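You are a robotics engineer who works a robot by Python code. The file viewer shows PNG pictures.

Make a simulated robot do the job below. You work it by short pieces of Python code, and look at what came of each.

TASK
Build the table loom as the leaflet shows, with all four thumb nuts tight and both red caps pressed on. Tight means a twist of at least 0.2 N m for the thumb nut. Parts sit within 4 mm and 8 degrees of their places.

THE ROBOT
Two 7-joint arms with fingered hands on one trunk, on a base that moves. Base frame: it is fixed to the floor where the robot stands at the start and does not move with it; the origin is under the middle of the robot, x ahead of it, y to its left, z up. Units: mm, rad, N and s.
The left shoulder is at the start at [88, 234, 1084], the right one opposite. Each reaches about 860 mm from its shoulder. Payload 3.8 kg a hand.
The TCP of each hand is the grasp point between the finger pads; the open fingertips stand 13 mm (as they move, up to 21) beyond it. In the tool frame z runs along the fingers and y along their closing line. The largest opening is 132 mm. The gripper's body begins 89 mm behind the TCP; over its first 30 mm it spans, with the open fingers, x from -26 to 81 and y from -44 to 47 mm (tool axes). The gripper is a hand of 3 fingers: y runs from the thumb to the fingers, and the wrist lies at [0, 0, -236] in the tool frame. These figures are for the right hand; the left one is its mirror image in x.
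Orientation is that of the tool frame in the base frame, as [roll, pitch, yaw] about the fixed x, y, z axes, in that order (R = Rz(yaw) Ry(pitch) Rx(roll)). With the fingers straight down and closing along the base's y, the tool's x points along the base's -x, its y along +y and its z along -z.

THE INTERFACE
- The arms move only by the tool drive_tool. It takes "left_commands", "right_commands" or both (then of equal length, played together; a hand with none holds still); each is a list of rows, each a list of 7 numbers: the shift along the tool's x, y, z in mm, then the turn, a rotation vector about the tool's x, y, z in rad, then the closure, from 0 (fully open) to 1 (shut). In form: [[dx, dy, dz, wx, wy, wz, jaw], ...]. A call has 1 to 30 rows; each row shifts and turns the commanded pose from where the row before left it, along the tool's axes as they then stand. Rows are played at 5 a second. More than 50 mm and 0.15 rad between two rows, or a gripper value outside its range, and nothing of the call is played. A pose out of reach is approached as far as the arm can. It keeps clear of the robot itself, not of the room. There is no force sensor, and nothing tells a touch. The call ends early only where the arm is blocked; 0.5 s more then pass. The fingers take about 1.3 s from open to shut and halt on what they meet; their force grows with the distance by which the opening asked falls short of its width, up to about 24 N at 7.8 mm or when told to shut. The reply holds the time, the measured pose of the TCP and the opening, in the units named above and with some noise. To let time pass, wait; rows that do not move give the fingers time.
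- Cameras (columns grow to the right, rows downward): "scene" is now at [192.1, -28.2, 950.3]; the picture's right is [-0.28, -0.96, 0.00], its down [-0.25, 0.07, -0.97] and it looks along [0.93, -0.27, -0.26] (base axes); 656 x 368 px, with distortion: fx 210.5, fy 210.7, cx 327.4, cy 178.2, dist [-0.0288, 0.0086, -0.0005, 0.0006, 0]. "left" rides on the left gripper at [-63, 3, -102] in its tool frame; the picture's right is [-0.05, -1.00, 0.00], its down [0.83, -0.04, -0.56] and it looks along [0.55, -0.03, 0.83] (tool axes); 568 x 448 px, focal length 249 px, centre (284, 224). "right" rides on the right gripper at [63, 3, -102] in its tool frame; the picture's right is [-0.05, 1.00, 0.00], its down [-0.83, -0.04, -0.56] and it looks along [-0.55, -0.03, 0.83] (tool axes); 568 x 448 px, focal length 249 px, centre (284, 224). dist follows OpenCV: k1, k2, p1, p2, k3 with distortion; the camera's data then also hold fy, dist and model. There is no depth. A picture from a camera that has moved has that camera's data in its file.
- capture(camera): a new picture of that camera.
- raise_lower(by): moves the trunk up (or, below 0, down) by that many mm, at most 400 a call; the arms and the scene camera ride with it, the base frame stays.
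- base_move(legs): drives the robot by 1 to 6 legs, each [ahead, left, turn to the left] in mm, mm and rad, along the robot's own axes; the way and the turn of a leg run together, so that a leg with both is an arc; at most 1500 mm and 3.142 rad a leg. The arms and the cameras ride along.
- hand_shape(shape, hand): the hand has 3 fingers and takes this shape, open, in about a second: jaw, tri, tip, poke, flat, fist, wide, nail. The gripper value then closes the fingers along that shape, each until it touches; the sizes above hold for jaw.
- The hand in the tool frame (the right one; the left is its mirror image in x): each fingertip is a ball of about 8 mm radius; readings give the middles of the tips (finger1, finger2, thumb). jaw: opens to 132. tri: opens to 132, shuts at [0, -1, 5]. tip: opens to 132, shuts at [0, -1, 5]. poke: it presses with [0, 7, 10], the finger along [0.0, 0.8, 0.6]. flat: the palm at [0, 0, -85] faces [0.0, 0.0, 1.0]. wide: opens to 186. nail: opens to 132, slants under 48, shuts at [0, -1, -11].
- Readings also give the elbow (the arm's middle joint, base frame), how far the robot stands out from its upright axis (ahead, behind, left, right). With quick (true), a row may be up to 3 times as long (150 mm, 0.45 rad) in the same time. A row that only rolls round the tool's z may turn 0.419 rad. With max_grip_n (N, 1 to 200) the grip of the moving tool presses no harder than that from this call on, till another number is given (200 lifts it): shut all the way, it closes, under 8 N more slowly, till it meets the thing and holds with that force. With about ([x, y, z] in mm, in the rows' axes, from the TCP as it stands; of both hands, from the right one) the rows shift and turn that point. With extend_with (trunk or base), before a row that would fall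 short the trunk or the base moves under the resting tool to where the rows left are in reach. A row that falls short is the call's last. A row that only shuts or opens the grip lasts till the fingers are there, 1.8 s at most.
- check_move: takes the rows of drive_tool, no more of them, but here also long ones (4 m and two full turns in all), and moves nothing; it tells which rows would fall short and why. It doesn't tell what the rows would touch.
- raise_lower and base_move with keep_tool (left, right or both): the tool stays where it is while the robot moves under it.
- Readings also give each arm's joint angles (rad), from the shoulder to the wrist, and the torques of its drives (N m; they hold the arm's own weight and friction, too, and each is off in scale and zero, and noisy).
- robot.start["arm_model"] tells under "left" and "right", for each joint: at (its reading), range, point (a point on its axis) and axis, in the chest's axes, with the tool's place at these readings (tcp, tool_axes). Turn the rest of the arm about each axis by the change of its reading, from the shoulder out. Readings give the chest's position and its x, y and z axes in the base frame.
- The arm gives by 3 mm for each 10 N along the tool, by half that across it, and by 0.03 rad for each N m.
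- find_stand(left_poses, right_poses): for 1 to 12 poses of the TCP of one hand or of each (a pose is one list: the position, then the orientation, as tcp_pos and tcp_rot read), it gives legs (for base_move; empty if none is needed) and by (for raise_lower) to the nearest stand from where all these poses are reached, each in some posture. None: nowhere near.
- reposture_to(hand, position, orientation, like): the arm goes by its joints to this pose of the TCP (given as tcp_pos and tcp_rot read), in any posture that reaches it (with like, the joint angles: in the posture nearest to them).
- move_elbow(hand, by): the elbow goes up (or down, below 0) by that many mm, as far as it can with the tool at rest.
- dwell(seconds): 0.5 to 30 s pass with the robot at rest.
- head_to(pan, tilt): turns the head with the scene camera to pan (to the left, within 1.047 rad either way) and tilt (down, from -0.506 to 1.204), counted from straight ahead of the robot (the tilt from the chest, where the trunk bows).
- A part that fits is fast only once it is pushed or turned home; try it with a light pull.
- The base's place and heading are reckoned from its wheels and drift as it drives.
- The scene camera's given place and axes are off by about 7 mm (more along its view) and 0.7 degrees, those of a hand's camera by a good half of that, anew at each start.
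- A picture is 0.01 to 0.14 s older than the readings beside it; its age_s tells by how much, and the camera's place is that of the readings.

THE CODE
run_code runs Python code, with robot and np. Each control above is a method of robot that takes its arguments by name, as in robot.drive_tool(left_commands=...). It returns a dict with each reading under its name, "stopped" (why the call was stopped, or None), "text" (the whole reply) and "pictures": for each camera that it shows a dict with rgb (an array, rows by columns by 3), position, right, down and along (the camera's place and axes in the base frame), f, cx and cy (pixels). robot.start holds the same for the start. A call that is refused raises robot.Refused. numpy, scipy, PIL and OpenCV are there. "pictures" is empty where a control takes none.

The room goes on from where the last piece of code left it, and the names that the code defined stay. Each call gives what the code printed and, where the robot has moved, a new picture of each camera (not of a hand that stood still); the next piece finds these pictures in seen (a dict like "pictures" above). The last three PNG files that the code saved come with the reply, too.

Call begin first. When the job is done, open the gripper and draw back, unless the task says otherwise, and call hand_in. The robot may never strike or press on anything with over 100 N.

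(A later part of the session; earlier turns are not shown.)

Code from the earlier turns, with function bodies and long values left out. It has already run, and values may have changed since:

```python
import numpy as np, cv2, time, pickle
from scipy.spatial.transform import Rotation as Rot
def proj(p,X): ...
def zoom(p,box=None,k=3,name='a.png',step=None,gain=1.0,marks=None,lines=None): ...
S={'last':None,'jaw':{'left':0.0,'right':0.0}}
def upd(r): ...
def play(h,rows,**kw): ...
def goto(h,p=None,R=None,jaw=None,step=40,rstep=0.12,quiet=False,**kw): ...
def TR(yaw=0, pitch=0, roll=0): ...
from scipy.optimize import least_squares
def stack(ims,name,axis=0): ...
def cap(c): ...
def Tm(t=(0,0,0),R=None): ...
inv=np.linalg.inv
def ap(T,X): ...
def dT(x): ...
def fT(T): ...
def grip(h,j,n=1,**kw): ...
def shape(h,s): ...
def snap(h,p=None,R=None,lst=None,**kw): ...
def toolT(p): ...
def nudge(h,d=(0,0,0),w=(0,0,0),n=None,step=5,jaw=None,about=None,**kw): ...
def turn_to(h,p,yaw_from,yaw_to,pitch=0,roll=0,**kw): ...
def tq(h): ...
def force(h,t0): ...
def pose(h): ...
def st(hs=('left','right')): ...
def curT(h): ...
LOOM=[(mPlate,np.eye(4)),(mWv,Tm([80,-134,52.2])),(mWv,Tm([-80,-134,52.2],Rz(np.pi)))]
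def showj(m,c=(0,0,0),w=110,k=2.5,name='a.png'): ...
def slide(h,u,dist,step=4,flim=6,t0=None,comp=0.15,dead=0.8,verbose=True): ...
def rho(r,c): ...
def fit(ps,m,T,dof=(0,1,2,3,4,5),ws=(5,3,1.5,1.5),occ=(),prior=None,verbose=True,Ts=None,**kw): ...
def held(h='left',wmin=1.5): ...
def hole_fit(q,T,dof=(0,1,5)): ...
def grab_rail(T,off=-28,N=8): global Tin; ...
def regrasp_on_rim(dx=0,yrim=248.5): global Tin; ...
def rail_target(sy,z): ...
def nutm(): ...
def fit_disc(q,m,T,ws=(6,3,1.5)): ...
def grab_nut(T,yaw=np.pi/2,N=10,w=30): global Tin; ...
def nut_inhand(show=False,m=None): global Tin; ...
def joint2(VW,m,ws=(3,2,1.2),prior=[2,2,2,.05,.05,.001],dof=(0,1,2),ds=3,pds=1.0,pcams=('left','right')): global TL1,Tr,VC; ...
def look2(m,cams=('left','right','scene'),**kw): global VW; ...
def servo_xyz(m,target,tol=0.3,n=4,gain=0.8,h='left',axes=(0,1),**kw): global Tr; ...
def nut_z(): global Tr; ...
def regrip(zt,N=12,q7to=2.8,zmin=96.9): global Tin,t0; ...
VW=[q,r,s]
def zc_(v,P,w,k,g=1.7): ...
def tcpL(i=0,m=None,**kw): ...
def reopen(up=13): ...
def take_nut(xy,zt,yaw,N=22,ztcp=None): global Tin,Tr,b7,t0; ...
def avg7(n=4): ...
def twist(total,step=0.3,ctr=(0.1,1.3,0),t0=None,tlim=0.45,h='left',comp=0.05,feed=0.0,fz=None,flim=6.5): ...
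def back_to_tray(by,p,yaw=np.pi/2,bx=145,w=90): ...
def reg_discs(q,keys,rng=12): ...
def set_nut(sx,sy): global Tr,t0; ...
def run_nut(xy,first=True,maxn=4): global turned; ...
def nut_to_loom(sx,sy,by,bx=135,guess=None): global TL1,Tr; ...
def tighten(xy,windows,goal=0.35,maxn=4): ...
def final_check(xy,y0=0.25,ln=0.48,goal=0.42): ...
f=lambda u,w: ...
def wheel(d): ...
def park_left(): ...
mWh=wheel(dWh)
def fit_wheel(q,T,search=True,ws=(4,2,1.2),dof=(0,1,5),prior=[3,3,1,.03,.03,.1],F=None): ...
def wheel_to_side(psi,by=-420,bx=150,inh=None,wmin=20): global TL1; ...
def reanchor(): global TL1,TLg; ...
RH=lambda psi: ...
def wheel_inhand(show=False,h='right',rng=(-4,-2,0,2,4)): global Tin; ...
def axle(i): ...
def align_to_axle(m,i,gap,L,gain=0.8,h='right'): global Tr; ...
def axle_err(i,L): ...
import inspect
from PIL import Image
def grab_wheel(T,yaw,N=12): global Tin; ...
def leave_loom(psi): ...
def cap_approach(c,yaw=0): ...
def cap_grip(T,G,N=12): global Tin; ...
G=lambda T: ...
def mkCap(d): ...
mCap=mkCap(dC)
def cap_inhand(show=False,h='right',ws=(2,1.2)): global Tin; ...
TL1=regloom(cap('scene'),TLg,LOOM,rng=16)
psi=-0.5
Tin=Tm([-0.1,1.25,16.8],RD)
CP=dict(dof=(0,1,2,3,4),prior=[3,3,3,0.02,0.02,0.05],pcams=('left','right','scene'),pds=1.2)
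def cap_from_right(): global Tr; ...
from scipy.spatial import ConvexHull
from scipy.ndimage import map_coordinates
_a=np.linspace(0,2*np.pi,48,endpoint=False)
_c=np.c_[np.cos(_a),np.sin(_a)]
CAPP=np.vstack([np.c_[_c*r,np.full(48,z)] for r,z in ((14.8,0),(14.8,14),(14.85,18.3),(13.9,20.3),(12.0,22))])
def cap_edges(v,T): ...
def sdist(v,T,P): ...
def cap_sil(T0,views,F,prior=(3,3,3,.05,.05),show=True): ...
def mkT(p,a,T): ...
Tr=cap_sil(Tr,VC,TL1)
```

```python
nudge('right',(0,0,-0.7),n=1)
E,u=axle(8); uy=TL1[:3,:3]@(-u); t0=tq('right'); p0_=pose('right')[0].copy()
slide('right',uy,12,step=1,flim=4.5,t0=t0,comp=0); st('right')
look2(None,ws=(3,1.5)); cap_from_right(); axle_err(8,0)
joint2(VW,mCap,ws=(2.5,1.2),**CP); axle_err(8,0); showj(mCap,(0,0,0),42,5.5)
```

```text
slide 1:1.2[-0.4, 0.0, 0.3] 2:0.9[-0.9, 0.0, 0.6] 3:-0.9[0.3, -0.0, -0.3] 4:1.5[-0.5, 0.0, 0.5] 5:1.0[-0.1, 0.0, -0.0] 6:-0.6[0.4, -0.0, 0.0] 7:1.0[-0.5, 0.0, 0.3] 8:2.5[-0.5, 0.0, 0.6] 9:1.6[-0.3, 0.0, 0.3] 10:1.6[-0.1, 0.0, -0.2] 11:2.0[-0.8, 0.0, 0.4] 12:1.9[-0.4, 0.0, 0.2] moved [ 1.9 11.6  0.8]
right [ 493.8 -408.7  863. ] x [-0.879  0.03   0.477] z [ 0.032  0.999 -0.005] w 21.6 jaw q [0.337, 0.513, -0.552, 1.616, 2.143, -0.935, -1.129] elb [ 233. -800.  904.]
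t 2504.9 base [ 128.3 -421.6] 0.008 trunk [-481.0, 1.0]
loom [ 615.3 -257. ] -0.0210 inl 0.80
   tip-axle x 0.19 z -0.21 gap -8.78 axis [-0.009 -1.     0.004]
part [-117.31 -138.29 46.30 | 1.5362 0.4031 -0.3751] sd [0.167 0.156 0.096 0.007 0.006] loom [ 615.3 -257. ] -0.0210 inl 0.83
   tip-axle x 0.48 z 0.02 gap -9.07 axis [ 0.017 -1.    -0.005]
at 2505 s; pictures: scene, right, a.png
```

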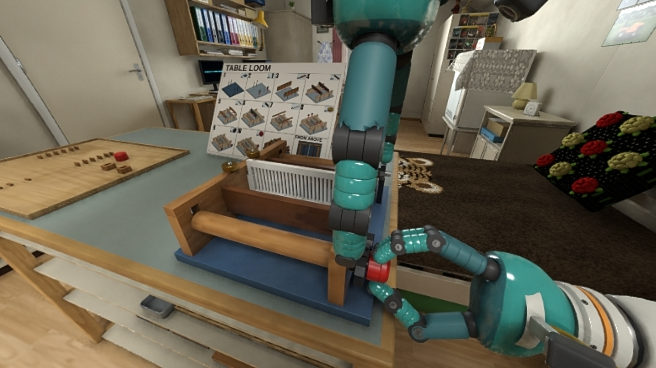

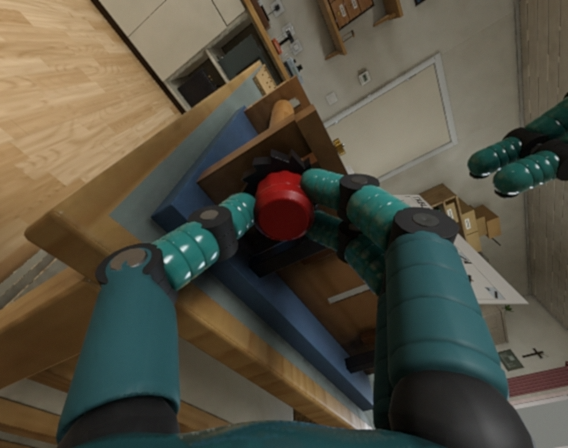

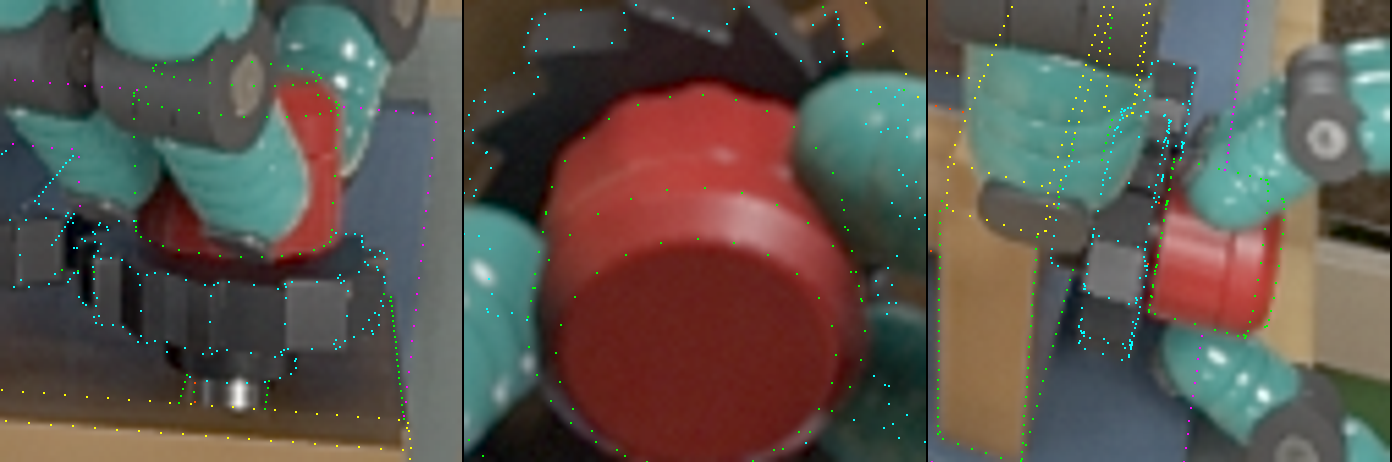

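```python
RL=lambda:TL1[:3,:3]@TR(np.pi/2)
goto('left',[490,-300,1030],TR(-np.pi/2),step=30,quiet=True)
turn_to('left',ap(TL1,[-110,160,200]),-np.pi/2,np.pi/2,step=30)
grip('left',0.93,n=1)
goto('left',ap(TL1,[-110,156,110]),RL(),step=20,quiet=True)
goto('left',ap(TL1,[-110,156,68]),RL(),step=10); st('left')
for i in (3,4):
    m,T=LOOM[i]; P=ap(T,np.array([np.array(s[:2]).reshape(-1,3) for s in m.seg]).reshape(-1,3)); print(P.min(0).round(1),P.max(0).round(1))
```

```text
grip left 0.93 w 9.4 [[-11.3, 11.0, 4.0], [12.5, 11.1, 3.9], [0.1, -13.4, 3.3]] 
goto left [508.4 -98.1 886.6] err [-0.1  0.7  1.2] [-0.009  0.001  0.002] w 9.3
left [508.4 -98.1 886.6] x [-0.019 -1.     0.009] z [-0.001 -0.009 -1.   ] w 9.3 jaw q [1.388, 1.463, -1.506, 2.039, -1.581, 1.192, 0.85] elb [ 309.   98. 1231.]
t 2518.7 base [ 128.3 -421.6] 0.008 trunk [-481.0, 1.0]
[-145.   101.    -0.1] [145.1 120.7  70. ]
[-144.6 -118.2    0.2] [145.4 -99.9  70.3]
at 2519 s; pictures: scene, left
```

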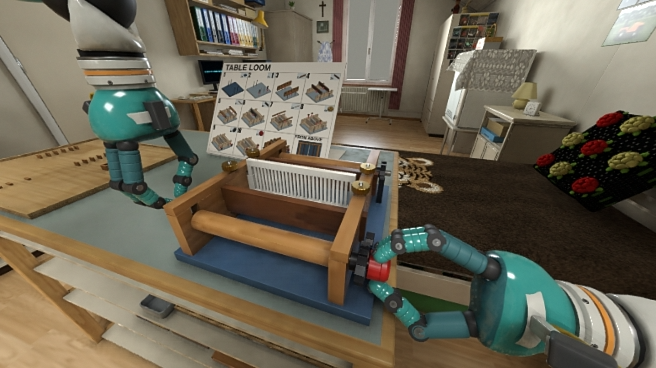

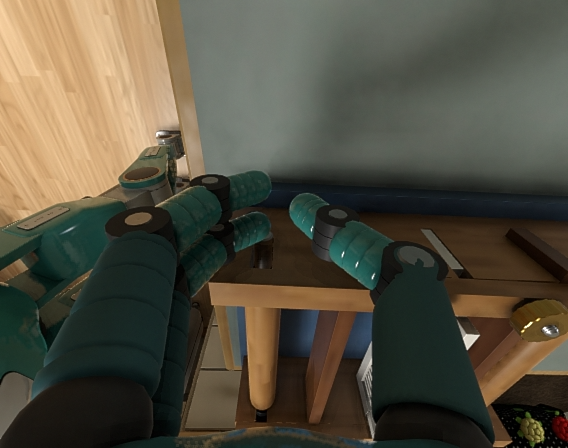

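```python
goto('left',ap(TL1,[-94,152,56]),RL(),step=8,quiet=True)
tl0=tq('left')
slide('left',-uy,16,step=1.5,flim=3.0,t0=tl0,comp=0)
print(fT(inv(TL1)@curT('left')), force('left',tl0).round(1), force('right',t0).round(1))
```

```text
slide 2:0.0[-0.4, 0.0, -0.1] 3:-0.0[-0.7, 0.0, 1.7] 4:0.4[-0.4, 0.0, 0.3] 6:0.2[-0.3, 0.0, -0.2] 8:0.1[0.1, -0.0, 0.2] 9:0.5[-0.2, 0.0, -0.2] 10:1.1[-0.1, 0.0, -0.2] 12:2.8[0.3, -0.0, -0.4] 14:5.9[1.3, -0.0, -0.7] moved [ -0.3 -10.9  -1. ]
[-92.39 141.52 55.30 | -2.2206 2.2219 0.0084] [ 1.4  5.9 -0.7 -0.1 -0.  -0. ] [-0.1 -0.7 -0.1 -0.   0.  -0. ]
at 2524 s; pictures: scene, left
```

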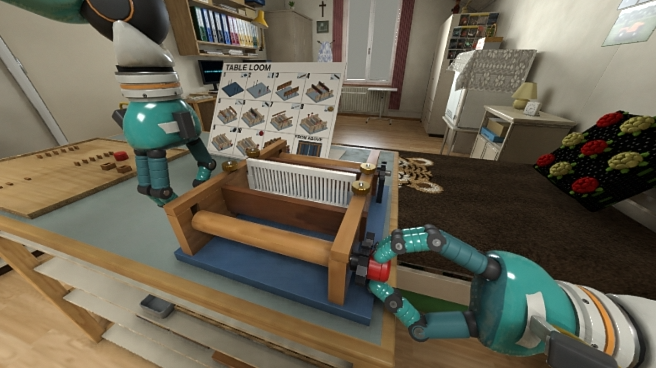

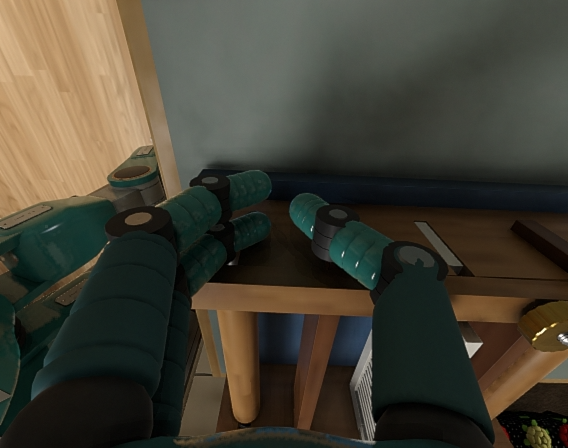

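```python
def press(n,flim,step=1.0):
    for i in range(n):
        nudge('right',uy*step,n=1); fr=force('right',t0); fl=force('left',tl0); y=(inv(TL1)@curT('right'))[1,3]
        print('%d y %.1f right %.1f (%.1f %.1f) left %.1f w %.1f'%(i,y,-fr[:3]@uy,fr[0],fr[2],fl[:3]@uy,S['last']['right_gripper_width']))
        if -fr[:3]@uy>flim: break
press(9,15)
look2(None,cams=('left','right','scene'),ws=(3,1.5)); cap_from_right(); axle_err(8,0)
joint2(VW,mCap,ws=(2.5,1.2),**dict(CP,pcams=('right','scene'))); axle_err(8,0); showj(mCap,(0,0,0),42,5.5)
```

```text
0 y -153.5 right 1.2 (0.1 0.0) left 5.0 w 21.7
1 y -153.5 right 3.6 (-0.1 1.2) left 4.9 w 22.4
2 y -153.3 right 6.6 (-1.7 1.4) left 4.9 w 22.7
3 y -152.7 right 5.7 (-2.2 1.4) left 5.4 w 22.6
4 y -152.6 right 7.8 (-1.8 1.8) left 5.6 w 22.6
5 y -151.3 right 9.3 (-1.5 2.0) left 5.8 w 22.6
6 y -150.8 right 10.6 (-3.6 2.4) left 6.3 w 22.7
7 y -151.2 right 12.2 (-3.9 2.1) left 6.5 w 23.0
8 y -150.9 right 13.9 (-3.3 3.0) left 6.5 w 23.1
loom [ 614.6 -256.8] -0.0223 inl 0.77
   tip-axle x 0.23 z -0.60 gap -12.70 axis [-0.012 -1.     0.003]
part [-115.51 -134.17 45.21 | 1.5157 0.3887 -0.3882] sd [0.313 0.372 0.22  0.018 0.013] loom [ 614.6 -256.8] -0.0223 inl 0.80
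   tip-axle x 2.29 z -1.07 gap -13.19 axis [ 0.005 -1.     0.019]
at 2529 s; pictures: scene, right, a.png
```

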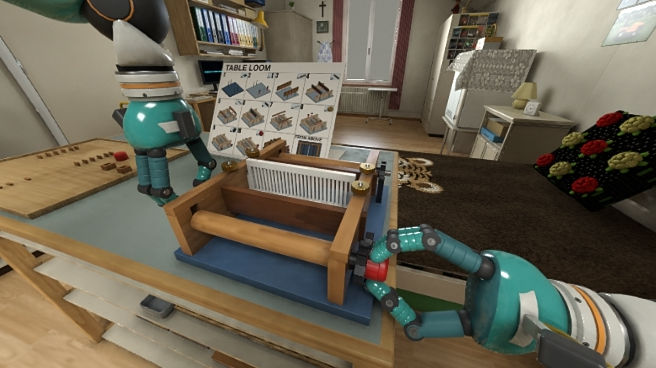

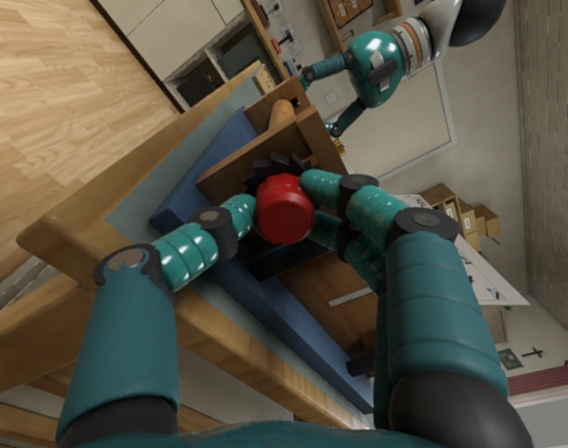

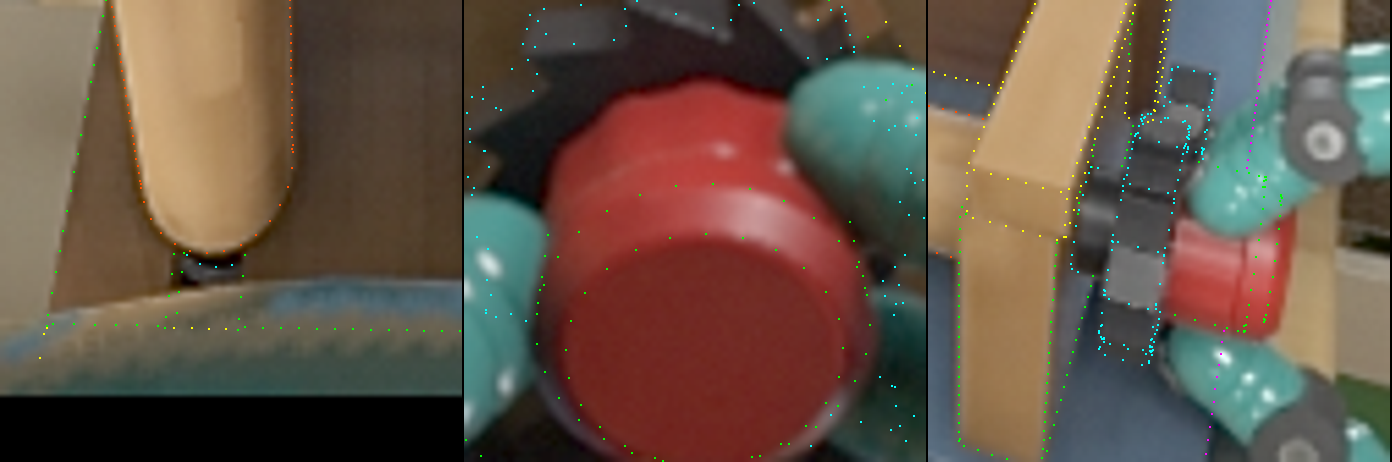

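```python
def pull(n,flim,step=1.0):
    for i in range(n):
        nudge('right',-uy*step,n=1); fr=force('right',t0); fl=force('left',tl0); y=(inv(TL1)@curT('right'))[1,3]
        print('%d y %.1f right %.1f (%.1f %.1f) left %.1f w %.1f'%(i,y,-fr[:3]@uy,fr[0],fr[2],fl[:3]@uy,S['last']['right_gripper_width']))
        if fr[:3]@uy>flim: break
pull(12,4.0)
def capview(name='a.png'):
    vs=[cap('right'),cap('scene')]; c=ap(TL1,E+[0,2,0]); ims=[]
    for v,w in zip(vs,(60,34)):
        cc=proj(v,c); ims.append(zoom(v,np.r_[cc-w,cc+w],k=300/w,gain=1.7))
    stack(ims,name,1)
capview()
```

```text
0 y -151.0 right 12.4 (-3.7 2.7) left 6.3 w 24.2
1 y -151.2 right 9.3 (-3.6 1.7) left 6.1 w 24.2
2 y -151.5 right 8.1 (-2.5 1.9) left 5.5 w 24.2
3 y -151.6 right 5.1 (-1.6 0.9) left 5.3 w 24.2
4 y -152.1 right 3.5 (-0.2 0.7) left 5.2 w 24.1
5 y -151.1 right 4.4 (-2.1 0.7) left 5.0 w 24.1
6 y -151.5 right 1.1 (-0.1 0.2) left 4.5 w 24.0
7 y -152.7 right 1.3 (-1.0 2.3) left 4.1 w 24.1
8 y -153.0 right -0.7 (0.4 1.5) left 3.9 w 24.0
9 y -153.9 right -1.6 (-0.8 1.0) left 3.5 w 24.0
10 y -154.1 right -1.8 (-1.2 0.7) left 3.5 w 23.5
11 y -154.2 right -3.5 (-0.1 2.1) left 3.8 w 22.3
at 2534 s; pictures: scene, right, a.png
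```

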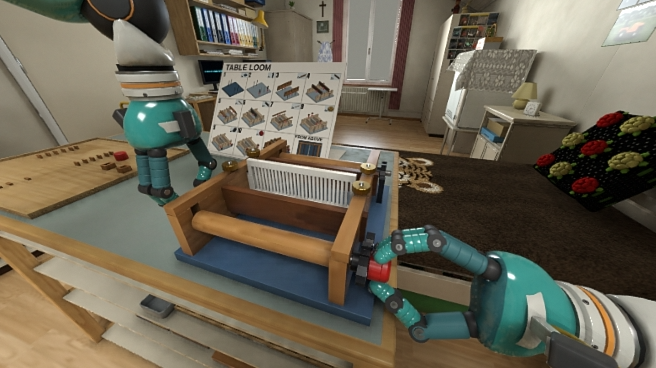

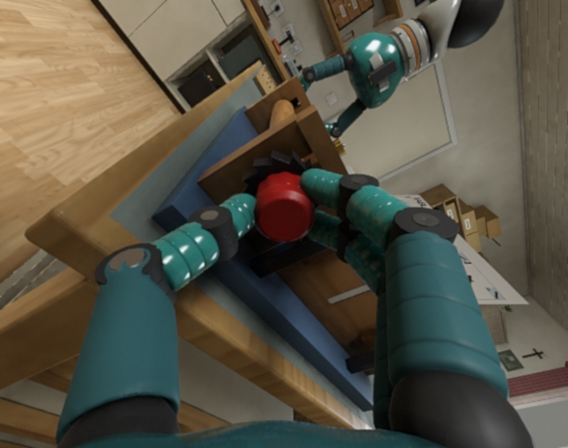

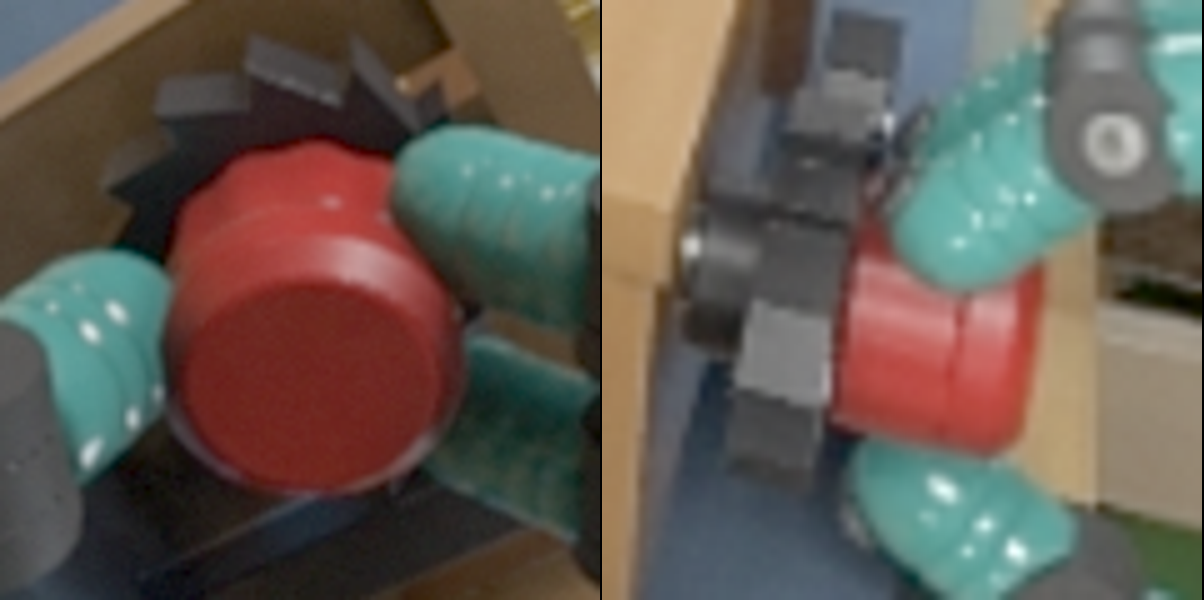

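```python
pull(4,6.0); capview()
```

```text
0 y -157.8 right -1.4 (0.2 1.9) left 4.2 w 22.4
1 y -159.4 right -0.7 (-0.0 1.1) left 3.9 w 22.4
2 y -160.3 right -0.6 (0.6 1.0) left 3.9 w 22.4
3 y -162.4 right 0.5 (-0.3 2.3) left 3.9 w 22.4
at 2536 s; pictures: scene, right, a.png
```

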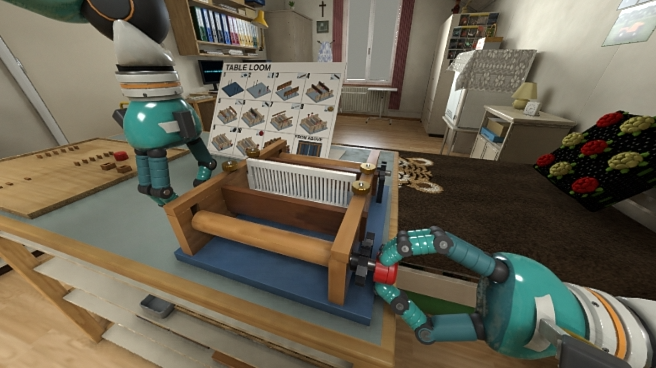

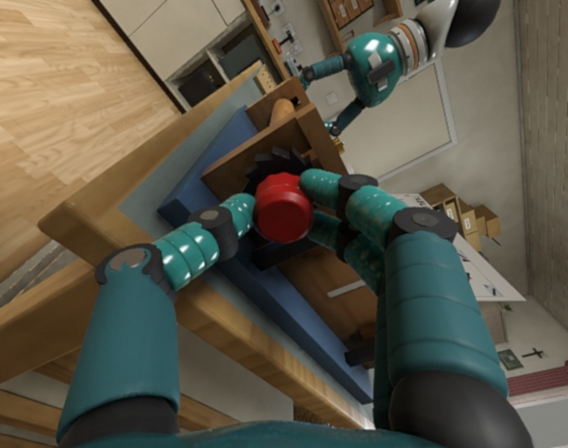

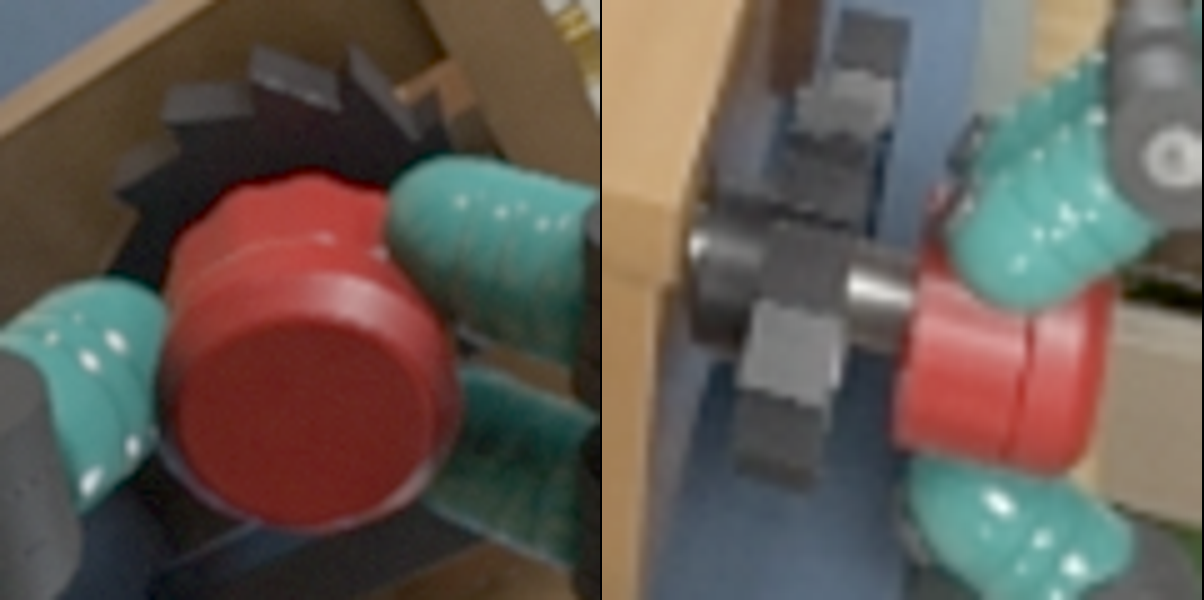

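```python
press(14,4.5)
capview()
```

```text
0 y -162.2 right 0.2 (-0.2 1.7) left 3.9 w 22.4
1 y -160.4 right 2.2 (-0.1 1.7) left 4.0 w 22.5
2 y -159.2 right 2.7 (0.0 1.2) left 4.1 w 22.5
3 y -158.5 right 2.7 (0.3 1.0) left 4.2 w 22.5
4 y -158.4 right 1.7 (0.7 0.8) left 4.0 w 22.5
5 y -156.3 right 1.8 (-0.9 1.1) left 4.1 w 22.5
6 y -155.8 right 2.1 (-0.0 2.6) left 4.3 w 22.5
7 y -154.0 right 2.9 (-1.1 1.9) left 4.2 w 22.5
8 y -153.7 right 3.3 (-0.4 1.6) left 4.1 w 22.5
9 y -152.3 right 3.0 (0.1 3.1) left 4.2 w 22.5
10 y -152.3 right 4.6 (-1.9 2.3) left 4.7 w 22.6
at 2541 s; pictures: scene, right, a.png
```

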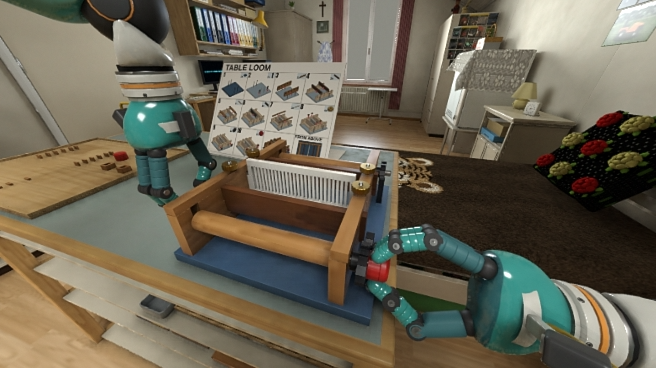

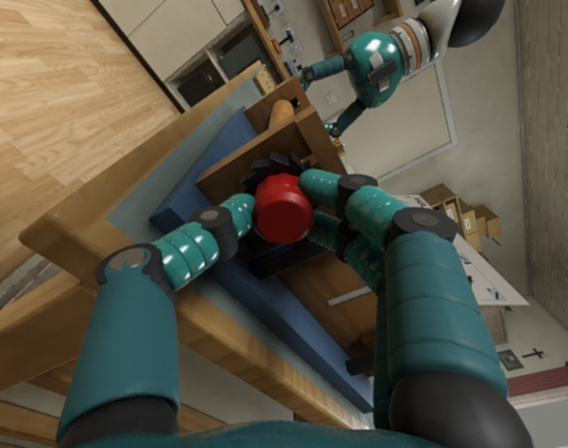

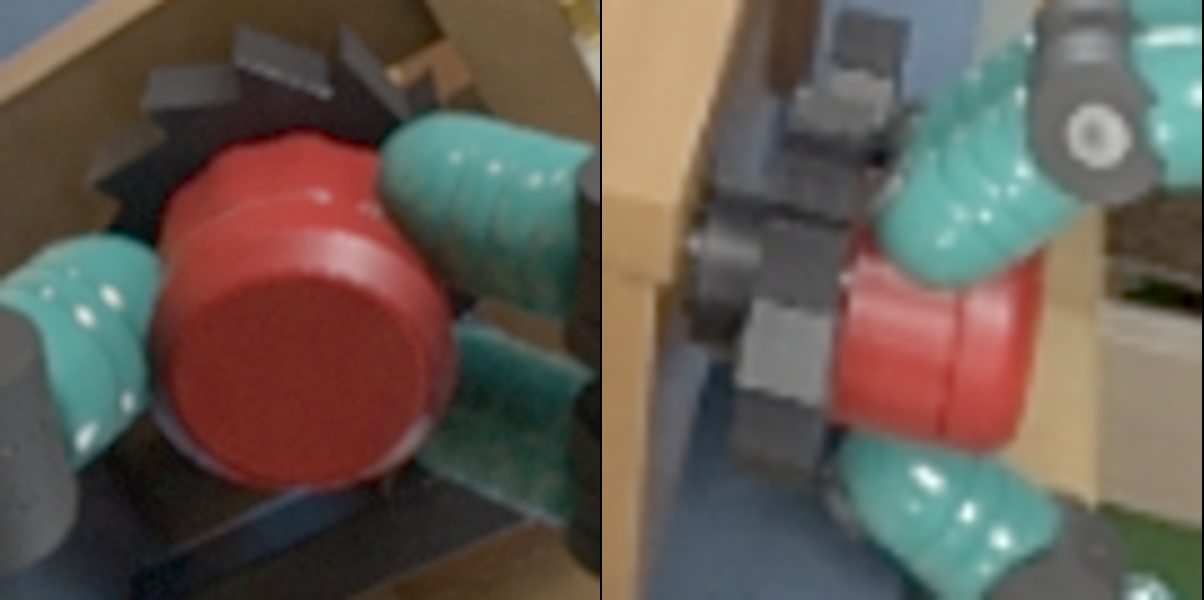

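```python
press(3,7.5); pull(2,-3.0)
play('right',[[0,0,0,0,0,0,1-w/132] for w in (18,22,25,28,32,36,40,40,40)])
print(force('right',t0).round(1)); st('right'); capview()
```

```text
0 y -151.8 right 7.8 (-1.8 4.1) left 5.3 w 22.6
0 y -151.8 right 5.5 (-2.5 3.7) left 5.2 w 22.6
1 y -152.0 right 3.4 (-0.5 3.7) left 4.7 w 22.6
[-0.1 -1.6  0.5 -0.   0.  -0. ]
right [ 494.  -405.7  862.4] x [-0.878  0.03   0.478] z [ 0.032  0.999 -0.003] w 39.2 jaw q [0.337, 0.504, -0.546, 1.62, 2.128, -0.935, -1.121] elb [ 234. -795.  900.]
t 2545.0 base [ 128.3 -421.6] 0.008 trunk [-481.0, 1.0]
at 2545 s; pictures: scene, right, a.png
```

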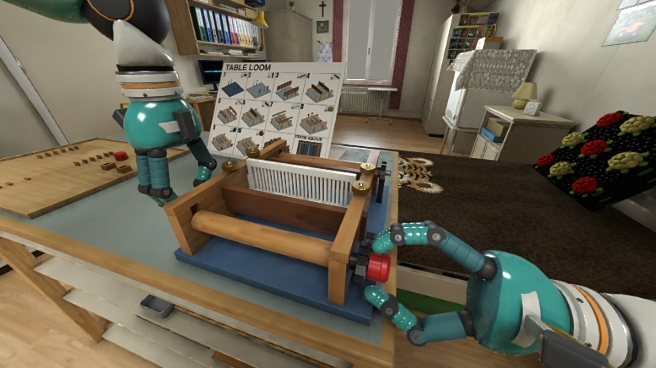

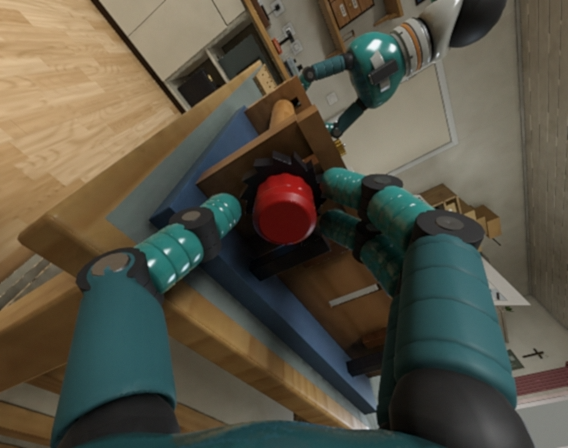

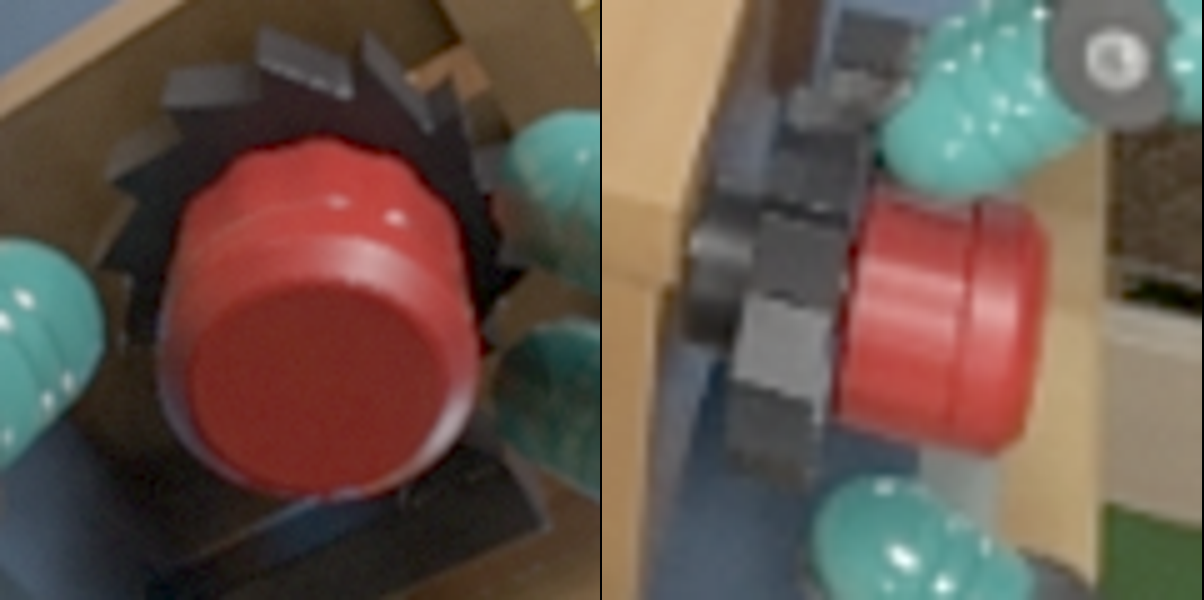

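```python
nudge('right',-uy*45,step=6)
look2(None,ws=(3,1.5)); Tr=mkT([-117.6,-139,45.9],[0,-1,0],Tr)
joint2(VW,mCap,ws=(3,2,1.2),**dict(CP,pcams=('right','scene'))); Tcap0=Tr.copy(); axle_err(8,0)
iw=len(LOOM)-1; Tw_=fit(VC[1:],mWh,TL1@LOOM[iw][1],dof=(2,5),prior=[1,1,3,1,1,.2],ws=(2.5,1.2),ds=1.2,occ=[(mCap,TL1@Tr)]); print(fT(inv(TL1)@Tw_))
def sideview(w=30,k=10):
    v=cap('scene'); cc=np.round(proj(v,ap(TL1,E+[0,2,0]))); return zoom(v,np.r_[cc-w,cc+w],k=k,gain=1.7),cc
im0,cc0=sideview()
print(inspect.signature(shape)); shape('right','poke'); q=snap('right'); print(q['tips']); st('right')
```

```text
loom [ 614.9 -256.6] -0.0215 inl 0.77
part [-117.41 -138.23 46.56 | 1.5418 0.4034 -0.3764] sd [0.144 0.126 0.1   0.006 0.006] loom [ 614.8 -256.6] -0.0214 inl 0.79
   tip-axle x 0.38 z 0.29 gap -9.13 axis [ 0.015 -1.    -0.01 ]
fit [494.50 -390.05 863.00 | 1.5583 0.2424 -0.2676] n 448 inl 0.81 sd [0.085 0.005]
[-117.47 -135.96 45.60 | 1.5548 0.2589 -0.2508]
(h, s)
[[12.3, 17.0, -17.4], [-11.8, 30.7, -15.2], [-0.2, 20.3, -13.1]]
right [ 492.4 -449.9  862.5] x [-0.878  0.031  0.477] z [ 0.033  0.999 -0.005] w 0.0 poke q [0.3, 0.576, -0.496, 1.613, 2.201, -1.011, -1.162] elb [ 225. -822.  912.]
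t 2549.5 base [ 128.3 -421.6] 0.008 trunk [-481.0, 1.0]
at 2550 s; pictures: scene, right, a.png
```

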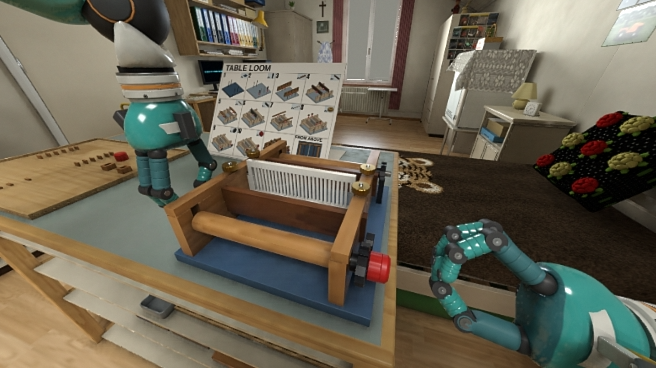

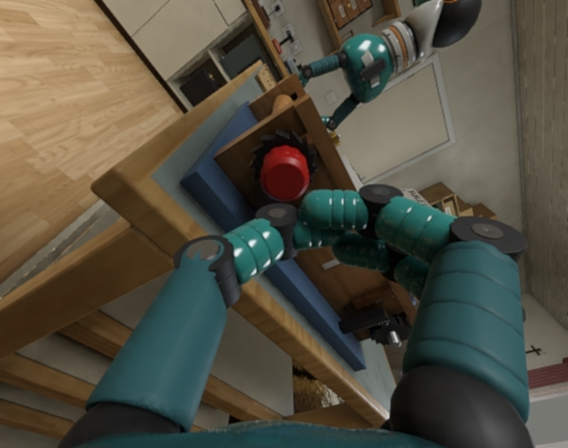

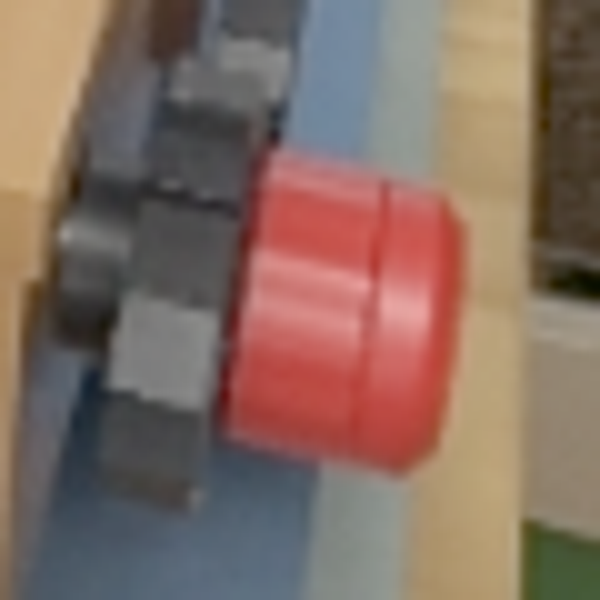

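```python
upd(robot.dwell(seconds=1.5)); print(snap('right')['tips'])
r=robot.hand_shape(shape='jaw',hand='right'); upd(r); print(r['text'][:600]); print(snap('right')['tips'])
```

```text
[[11.9, 15.9, -17.5], [-11.6, 29.2, -19.1], [-0.2, 19.2, -12.4]]
clock: 2552.4
left_tcp_pos: [463.8, -301.5, 873.3]
left_tcp_rot: [3.139, 0.0, -2.006]
left_gripper_width: 9.7
left_shape: jaw
left_fingertips: [[-12.2, 13.8, 5.3], [12.0, 12.7, 4.3], [0.1, -13.6, 4.0]]
left_joint angles: [1.379, 1.367, -1.508, 1.97, -1.606, 1.201, 0.874]
left_joint torques: [14.81, 4.34, 5.77, 1.51, 0.74, -0.38, -0.01]
left_elbow: [363.3, -43.0, 1220.2]
right_tcp_pos: [299.5, -595.9, 862.5]
right_tcp_rot: [1.576, -0.497, 2.696]
right_gripper_width: 130.2
right_shape: jaw
right_fingertips: [[11.6, 68.1, 7.2], [-12.0, 72.1, 4.8], [0.8, -72.6, 6.0]]
right_joint angles: [0.3, 0.57
[[12.1, 73.8, 4.4], [-12.0, 74.8, 4.7], [-0.4, -75.3, 3.4]]
at 2553 s; pictures: scene, right
```

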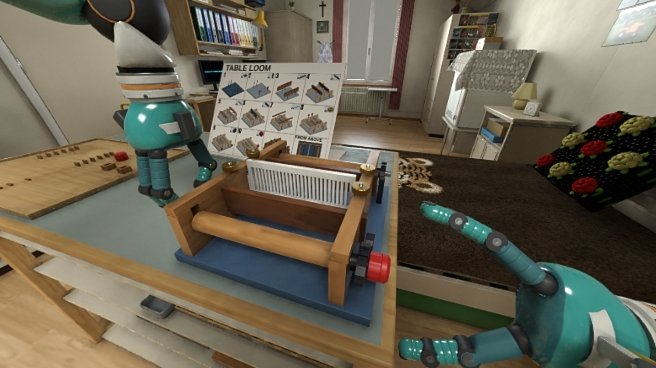

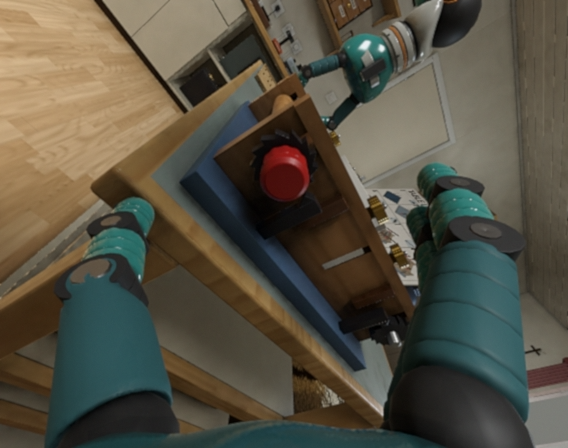

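```python
nudge('right',-uy*15,step=8)
r=robot.hand_shape(shape='poke',hand='right'); upd(r); upd(robot.dwell(seconds=1.0)); print(snap('right')['tips']); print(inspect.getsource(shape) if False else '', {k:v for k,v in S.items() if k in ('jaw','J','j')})
```

```text
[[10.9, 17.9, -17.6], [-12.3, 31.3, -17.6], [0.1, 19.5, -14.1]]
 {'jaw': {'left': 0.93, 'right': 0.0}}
at 2557 s; pictures: scene, right
```

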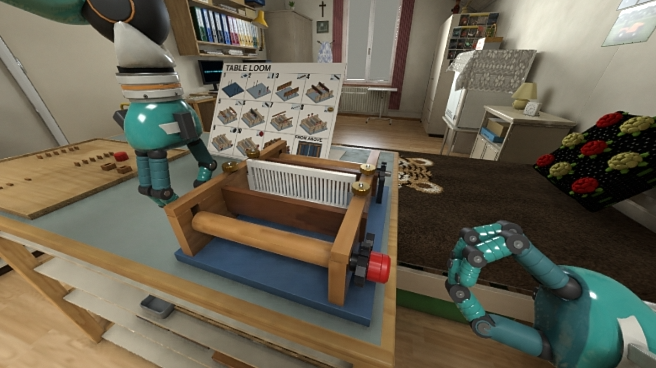

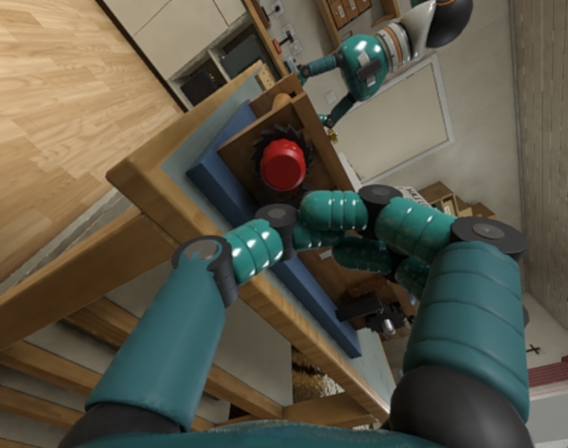

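```python
shape('right','jaw'); grip('right',1.0,n=1,max_grip_n=200); q=snap('right'); print(q['tips'])
th=np.array(q['tips'][2]); top=ap(Tcap0,[0,0,22])
Rr=RH(psi); p=ap(TL1,top)-uy*8-Rr@np.array([0,-9.5,14.0])
goto('right',p-uy*15,Rr,step=10,quiet=True); goto('right',p,Rr,step=5)
t0=tq('right')
look2(None,ws=(3,1.5)); C=lambda v:Tm(v['position'],np.c_[v['right'],v['down'],v['along']])
Tt=inv(TL1)@C(VC[1])@inv(C(VW[1]))@toolT(VW[1]); print('cap top in tool',ap(inv(Tt),top).round(1), VW[1]['tips'])
capview()
```

```text
grip right 1.0 w 0.0 [[11.9, 2.4, 3.9], [-12.0, 2.4, 4.1], [0.2, -5.6, 2.5]] 
[[11.8, 1.2, 3.9], [-12.9, 1.2, 3.8], [-0.2, -2.6, 1.8]]
goto right [ 498.2 -437.   873.4] err [-0.3 -0.6  1.3] [ 0.002  0.001 -0.001] w 0.0
loom [ 614.6 -256.6] -0.0220 inl 0.76
cap top in tool [ -0.2 -10.2  23.5] [[11.8, 1.2, 3.9], [-12.9, 1.2, 3.8], [-0.2, -2.6, 1.8]]
at 2568 s; pictures: scene, right, a.png
```

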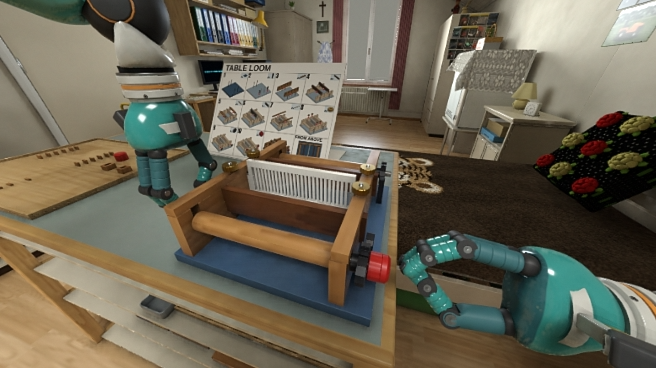

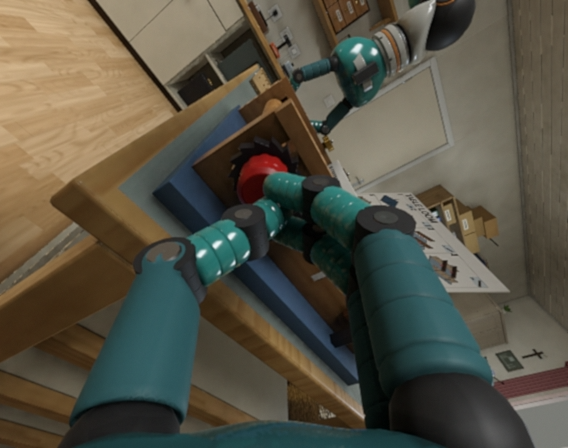

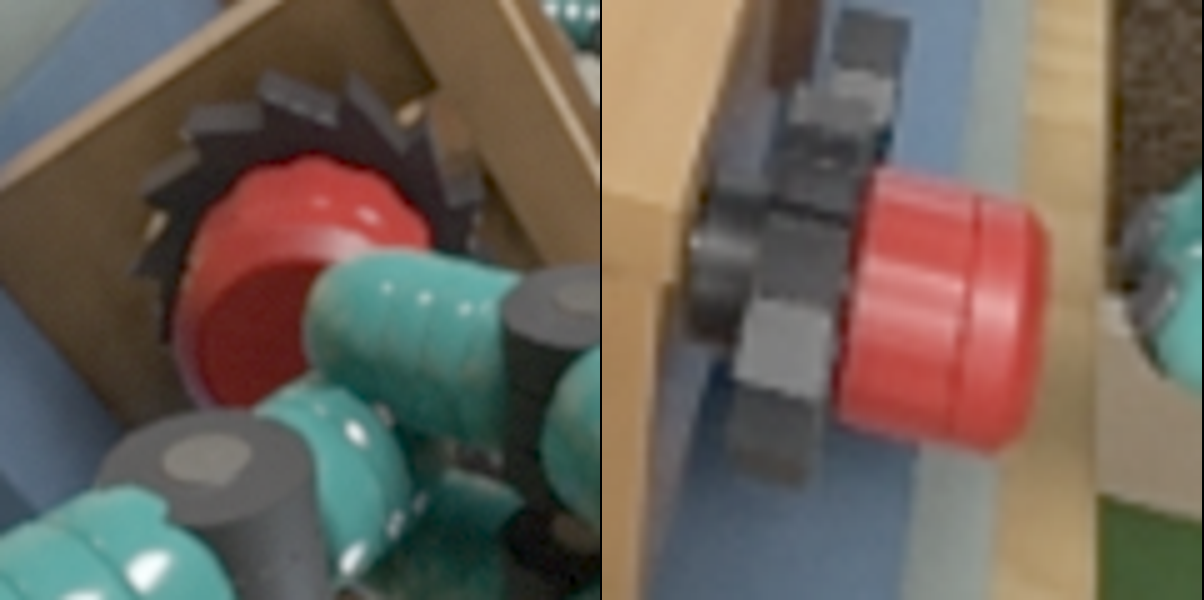

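```python
nudge('right',Rr@np.array([0,-11,0]),step=6); t0=tq('right')
slide('right',uy,12,step=2,flim=3,t0=t0,comp=0)
ims=[sideview()[0]]
def press2(n,flim,step=1.0):
    for i in range(n):
        nudge('right',uy*step,n=1); fr=force('right',t0); fl=force('left',tl0); y=(inv(TL1)@curT('right'))[1,3]; yl=(inv(TL1)@curT('left'))[1,3]
        print('%d y %.1f right %.1f (%.1f %.1f) left %.1f yl %.1f'%(i,y,-fr[:3]@uy,fr[0],fr[2],fl[:3]@uy,yl),S['last']['right_fingertips'])
        if -fr[:3]@uy>flim: break
press2(16,22)
ims.append(sideview()[0]); stack(ims,'a.png',1)
```

```text
slide 2:-0.2[-0.4, 0.0, -0.2] 4:1.1[-0.7, 0.0, 0.1] 6:1.0[-1.0, 0.0, 0.0] 8:1.1[-0.8, 0.0, -0.0] 10:3.9[-0.6, 0.0, 0.3] moved [-0.6  8.9  0.7]
0 y -171.2 right 0.1 (-0.3 0.0) left 3.7 yl 140.2 [[12.0, -4.8, 1.2], [-11.9, -4.5, 0.9], [-0.6, 3.3, -0.6]]
1 y -172.9 right 2.7 (-0.3 0.6) left 3.9 yl 140.2 [[11.9, -1.5, 2.8], [-12.5, -2.0, 1.2], [0.0, 2.0, 0.9]]
2 y -172.8 right 5.4 (-2.1 0.3) left 5.1 yl 140.6 [[11.9, -1.5, 2.8], [-12.5, -2.0, 1.2], [0.0, 2.0, 0.9]]
3 y -172.3 right 6.1 (-1.6 0.2) left 5.6 yl 140.7 [[11.9, -1.5, 2.8], [-12.5, -2.0, 1.2], [0.0, 2.0, 0.9]]
4 y -171.4 right 10.2 (-2.0 1.2) left 5.8 yl 140.6 [[11.9, -1.5, 2.8], [-12.5, -2.0, 1.2], [0.0, 2.0, 0.9]]
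5 y -171.3 right 13.1 (-4.4 1.8) left 5.8 yl 140.5 [[11.9, -1.5, 2.8], [-12.5, -2.0, 1.2], [0.0, 2.0, 0.9]]
6 y -171.3 right 11.1 (-3.5 1.2) left 5.7 yl 140.4 [[11.9, -1.5, 2.8], [-12.5, -2.0, 1.2], [0.0, 2.0, 0.9]]
7 y -171.3 right 13.6 (-3.6 1.6) left 5.7 yl 140.3 [[11.9, -1.5, 2.8], [-12.5, -2.0, 1.2], [0.0, 2.0, 0.9]]
8 y -171.2 right 14.0 (-2.7 -0.4) left 6.1 yl 140.3 [[11.9, -1.5, 2.8], [-12.5, -2.0, 1.2], [0.0, 0.9, 0.7]]
9 y -171.2 right 16.7 (-4.8 0.3) left 6.8 yl 140.2 [[11.9, -1.5, 2.8], [-12.5, -2.0, 1.2], [0.0, 0.9, 0.7]]
10 y -170.6 right 19.1 (-4.9 3.4) left 6.6 yl 140.2 [[11.7, -1.9, 2.8], [-12.5, -2.0, 1.2], [0.0, 0.9, 0.7]]
11 y -170.4 right 20.0 (-4.5 3.0) left 6.5 yl 138.2 [[11.7, -1.9, 2.8], [-12.3, -3.0, 1.5], [0.4, 2.1, 0.7]]
12 y -169.2 right 19.3 (-4.7 2.6) left 7.8 yl 140.6 [[11.7, -1.9, 2.8], [-12.3, -3.0, 1.5], [0.4, 2.6, 0.5]]
13 y -169.2 right 20.1 (-4.8 1.1) left 8.3 yl 140.5 [[11.7, -1.9, 2.8], [-12.3, -3.0, 1.5], [0.4, 2.6, 0.5]]
14 y -167.6 right 19.5 (-2.6 4.4) left 9.9 yl 142.3 [[11.6, -5.5, -0.1], [-11.6, -5.7, 0.4], [0.5, 6.0, -1.9]]
15 y -168.8 right 20.8 (-2.9 -1.1) left 12.7 yl 143.3 [[11.6, 1.1, 4.5], [-12.3, 0.6, 3.8], [0.6, -1.1, 1.6]]
at 2582 s; pictures: scene, right, left, a.png
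```

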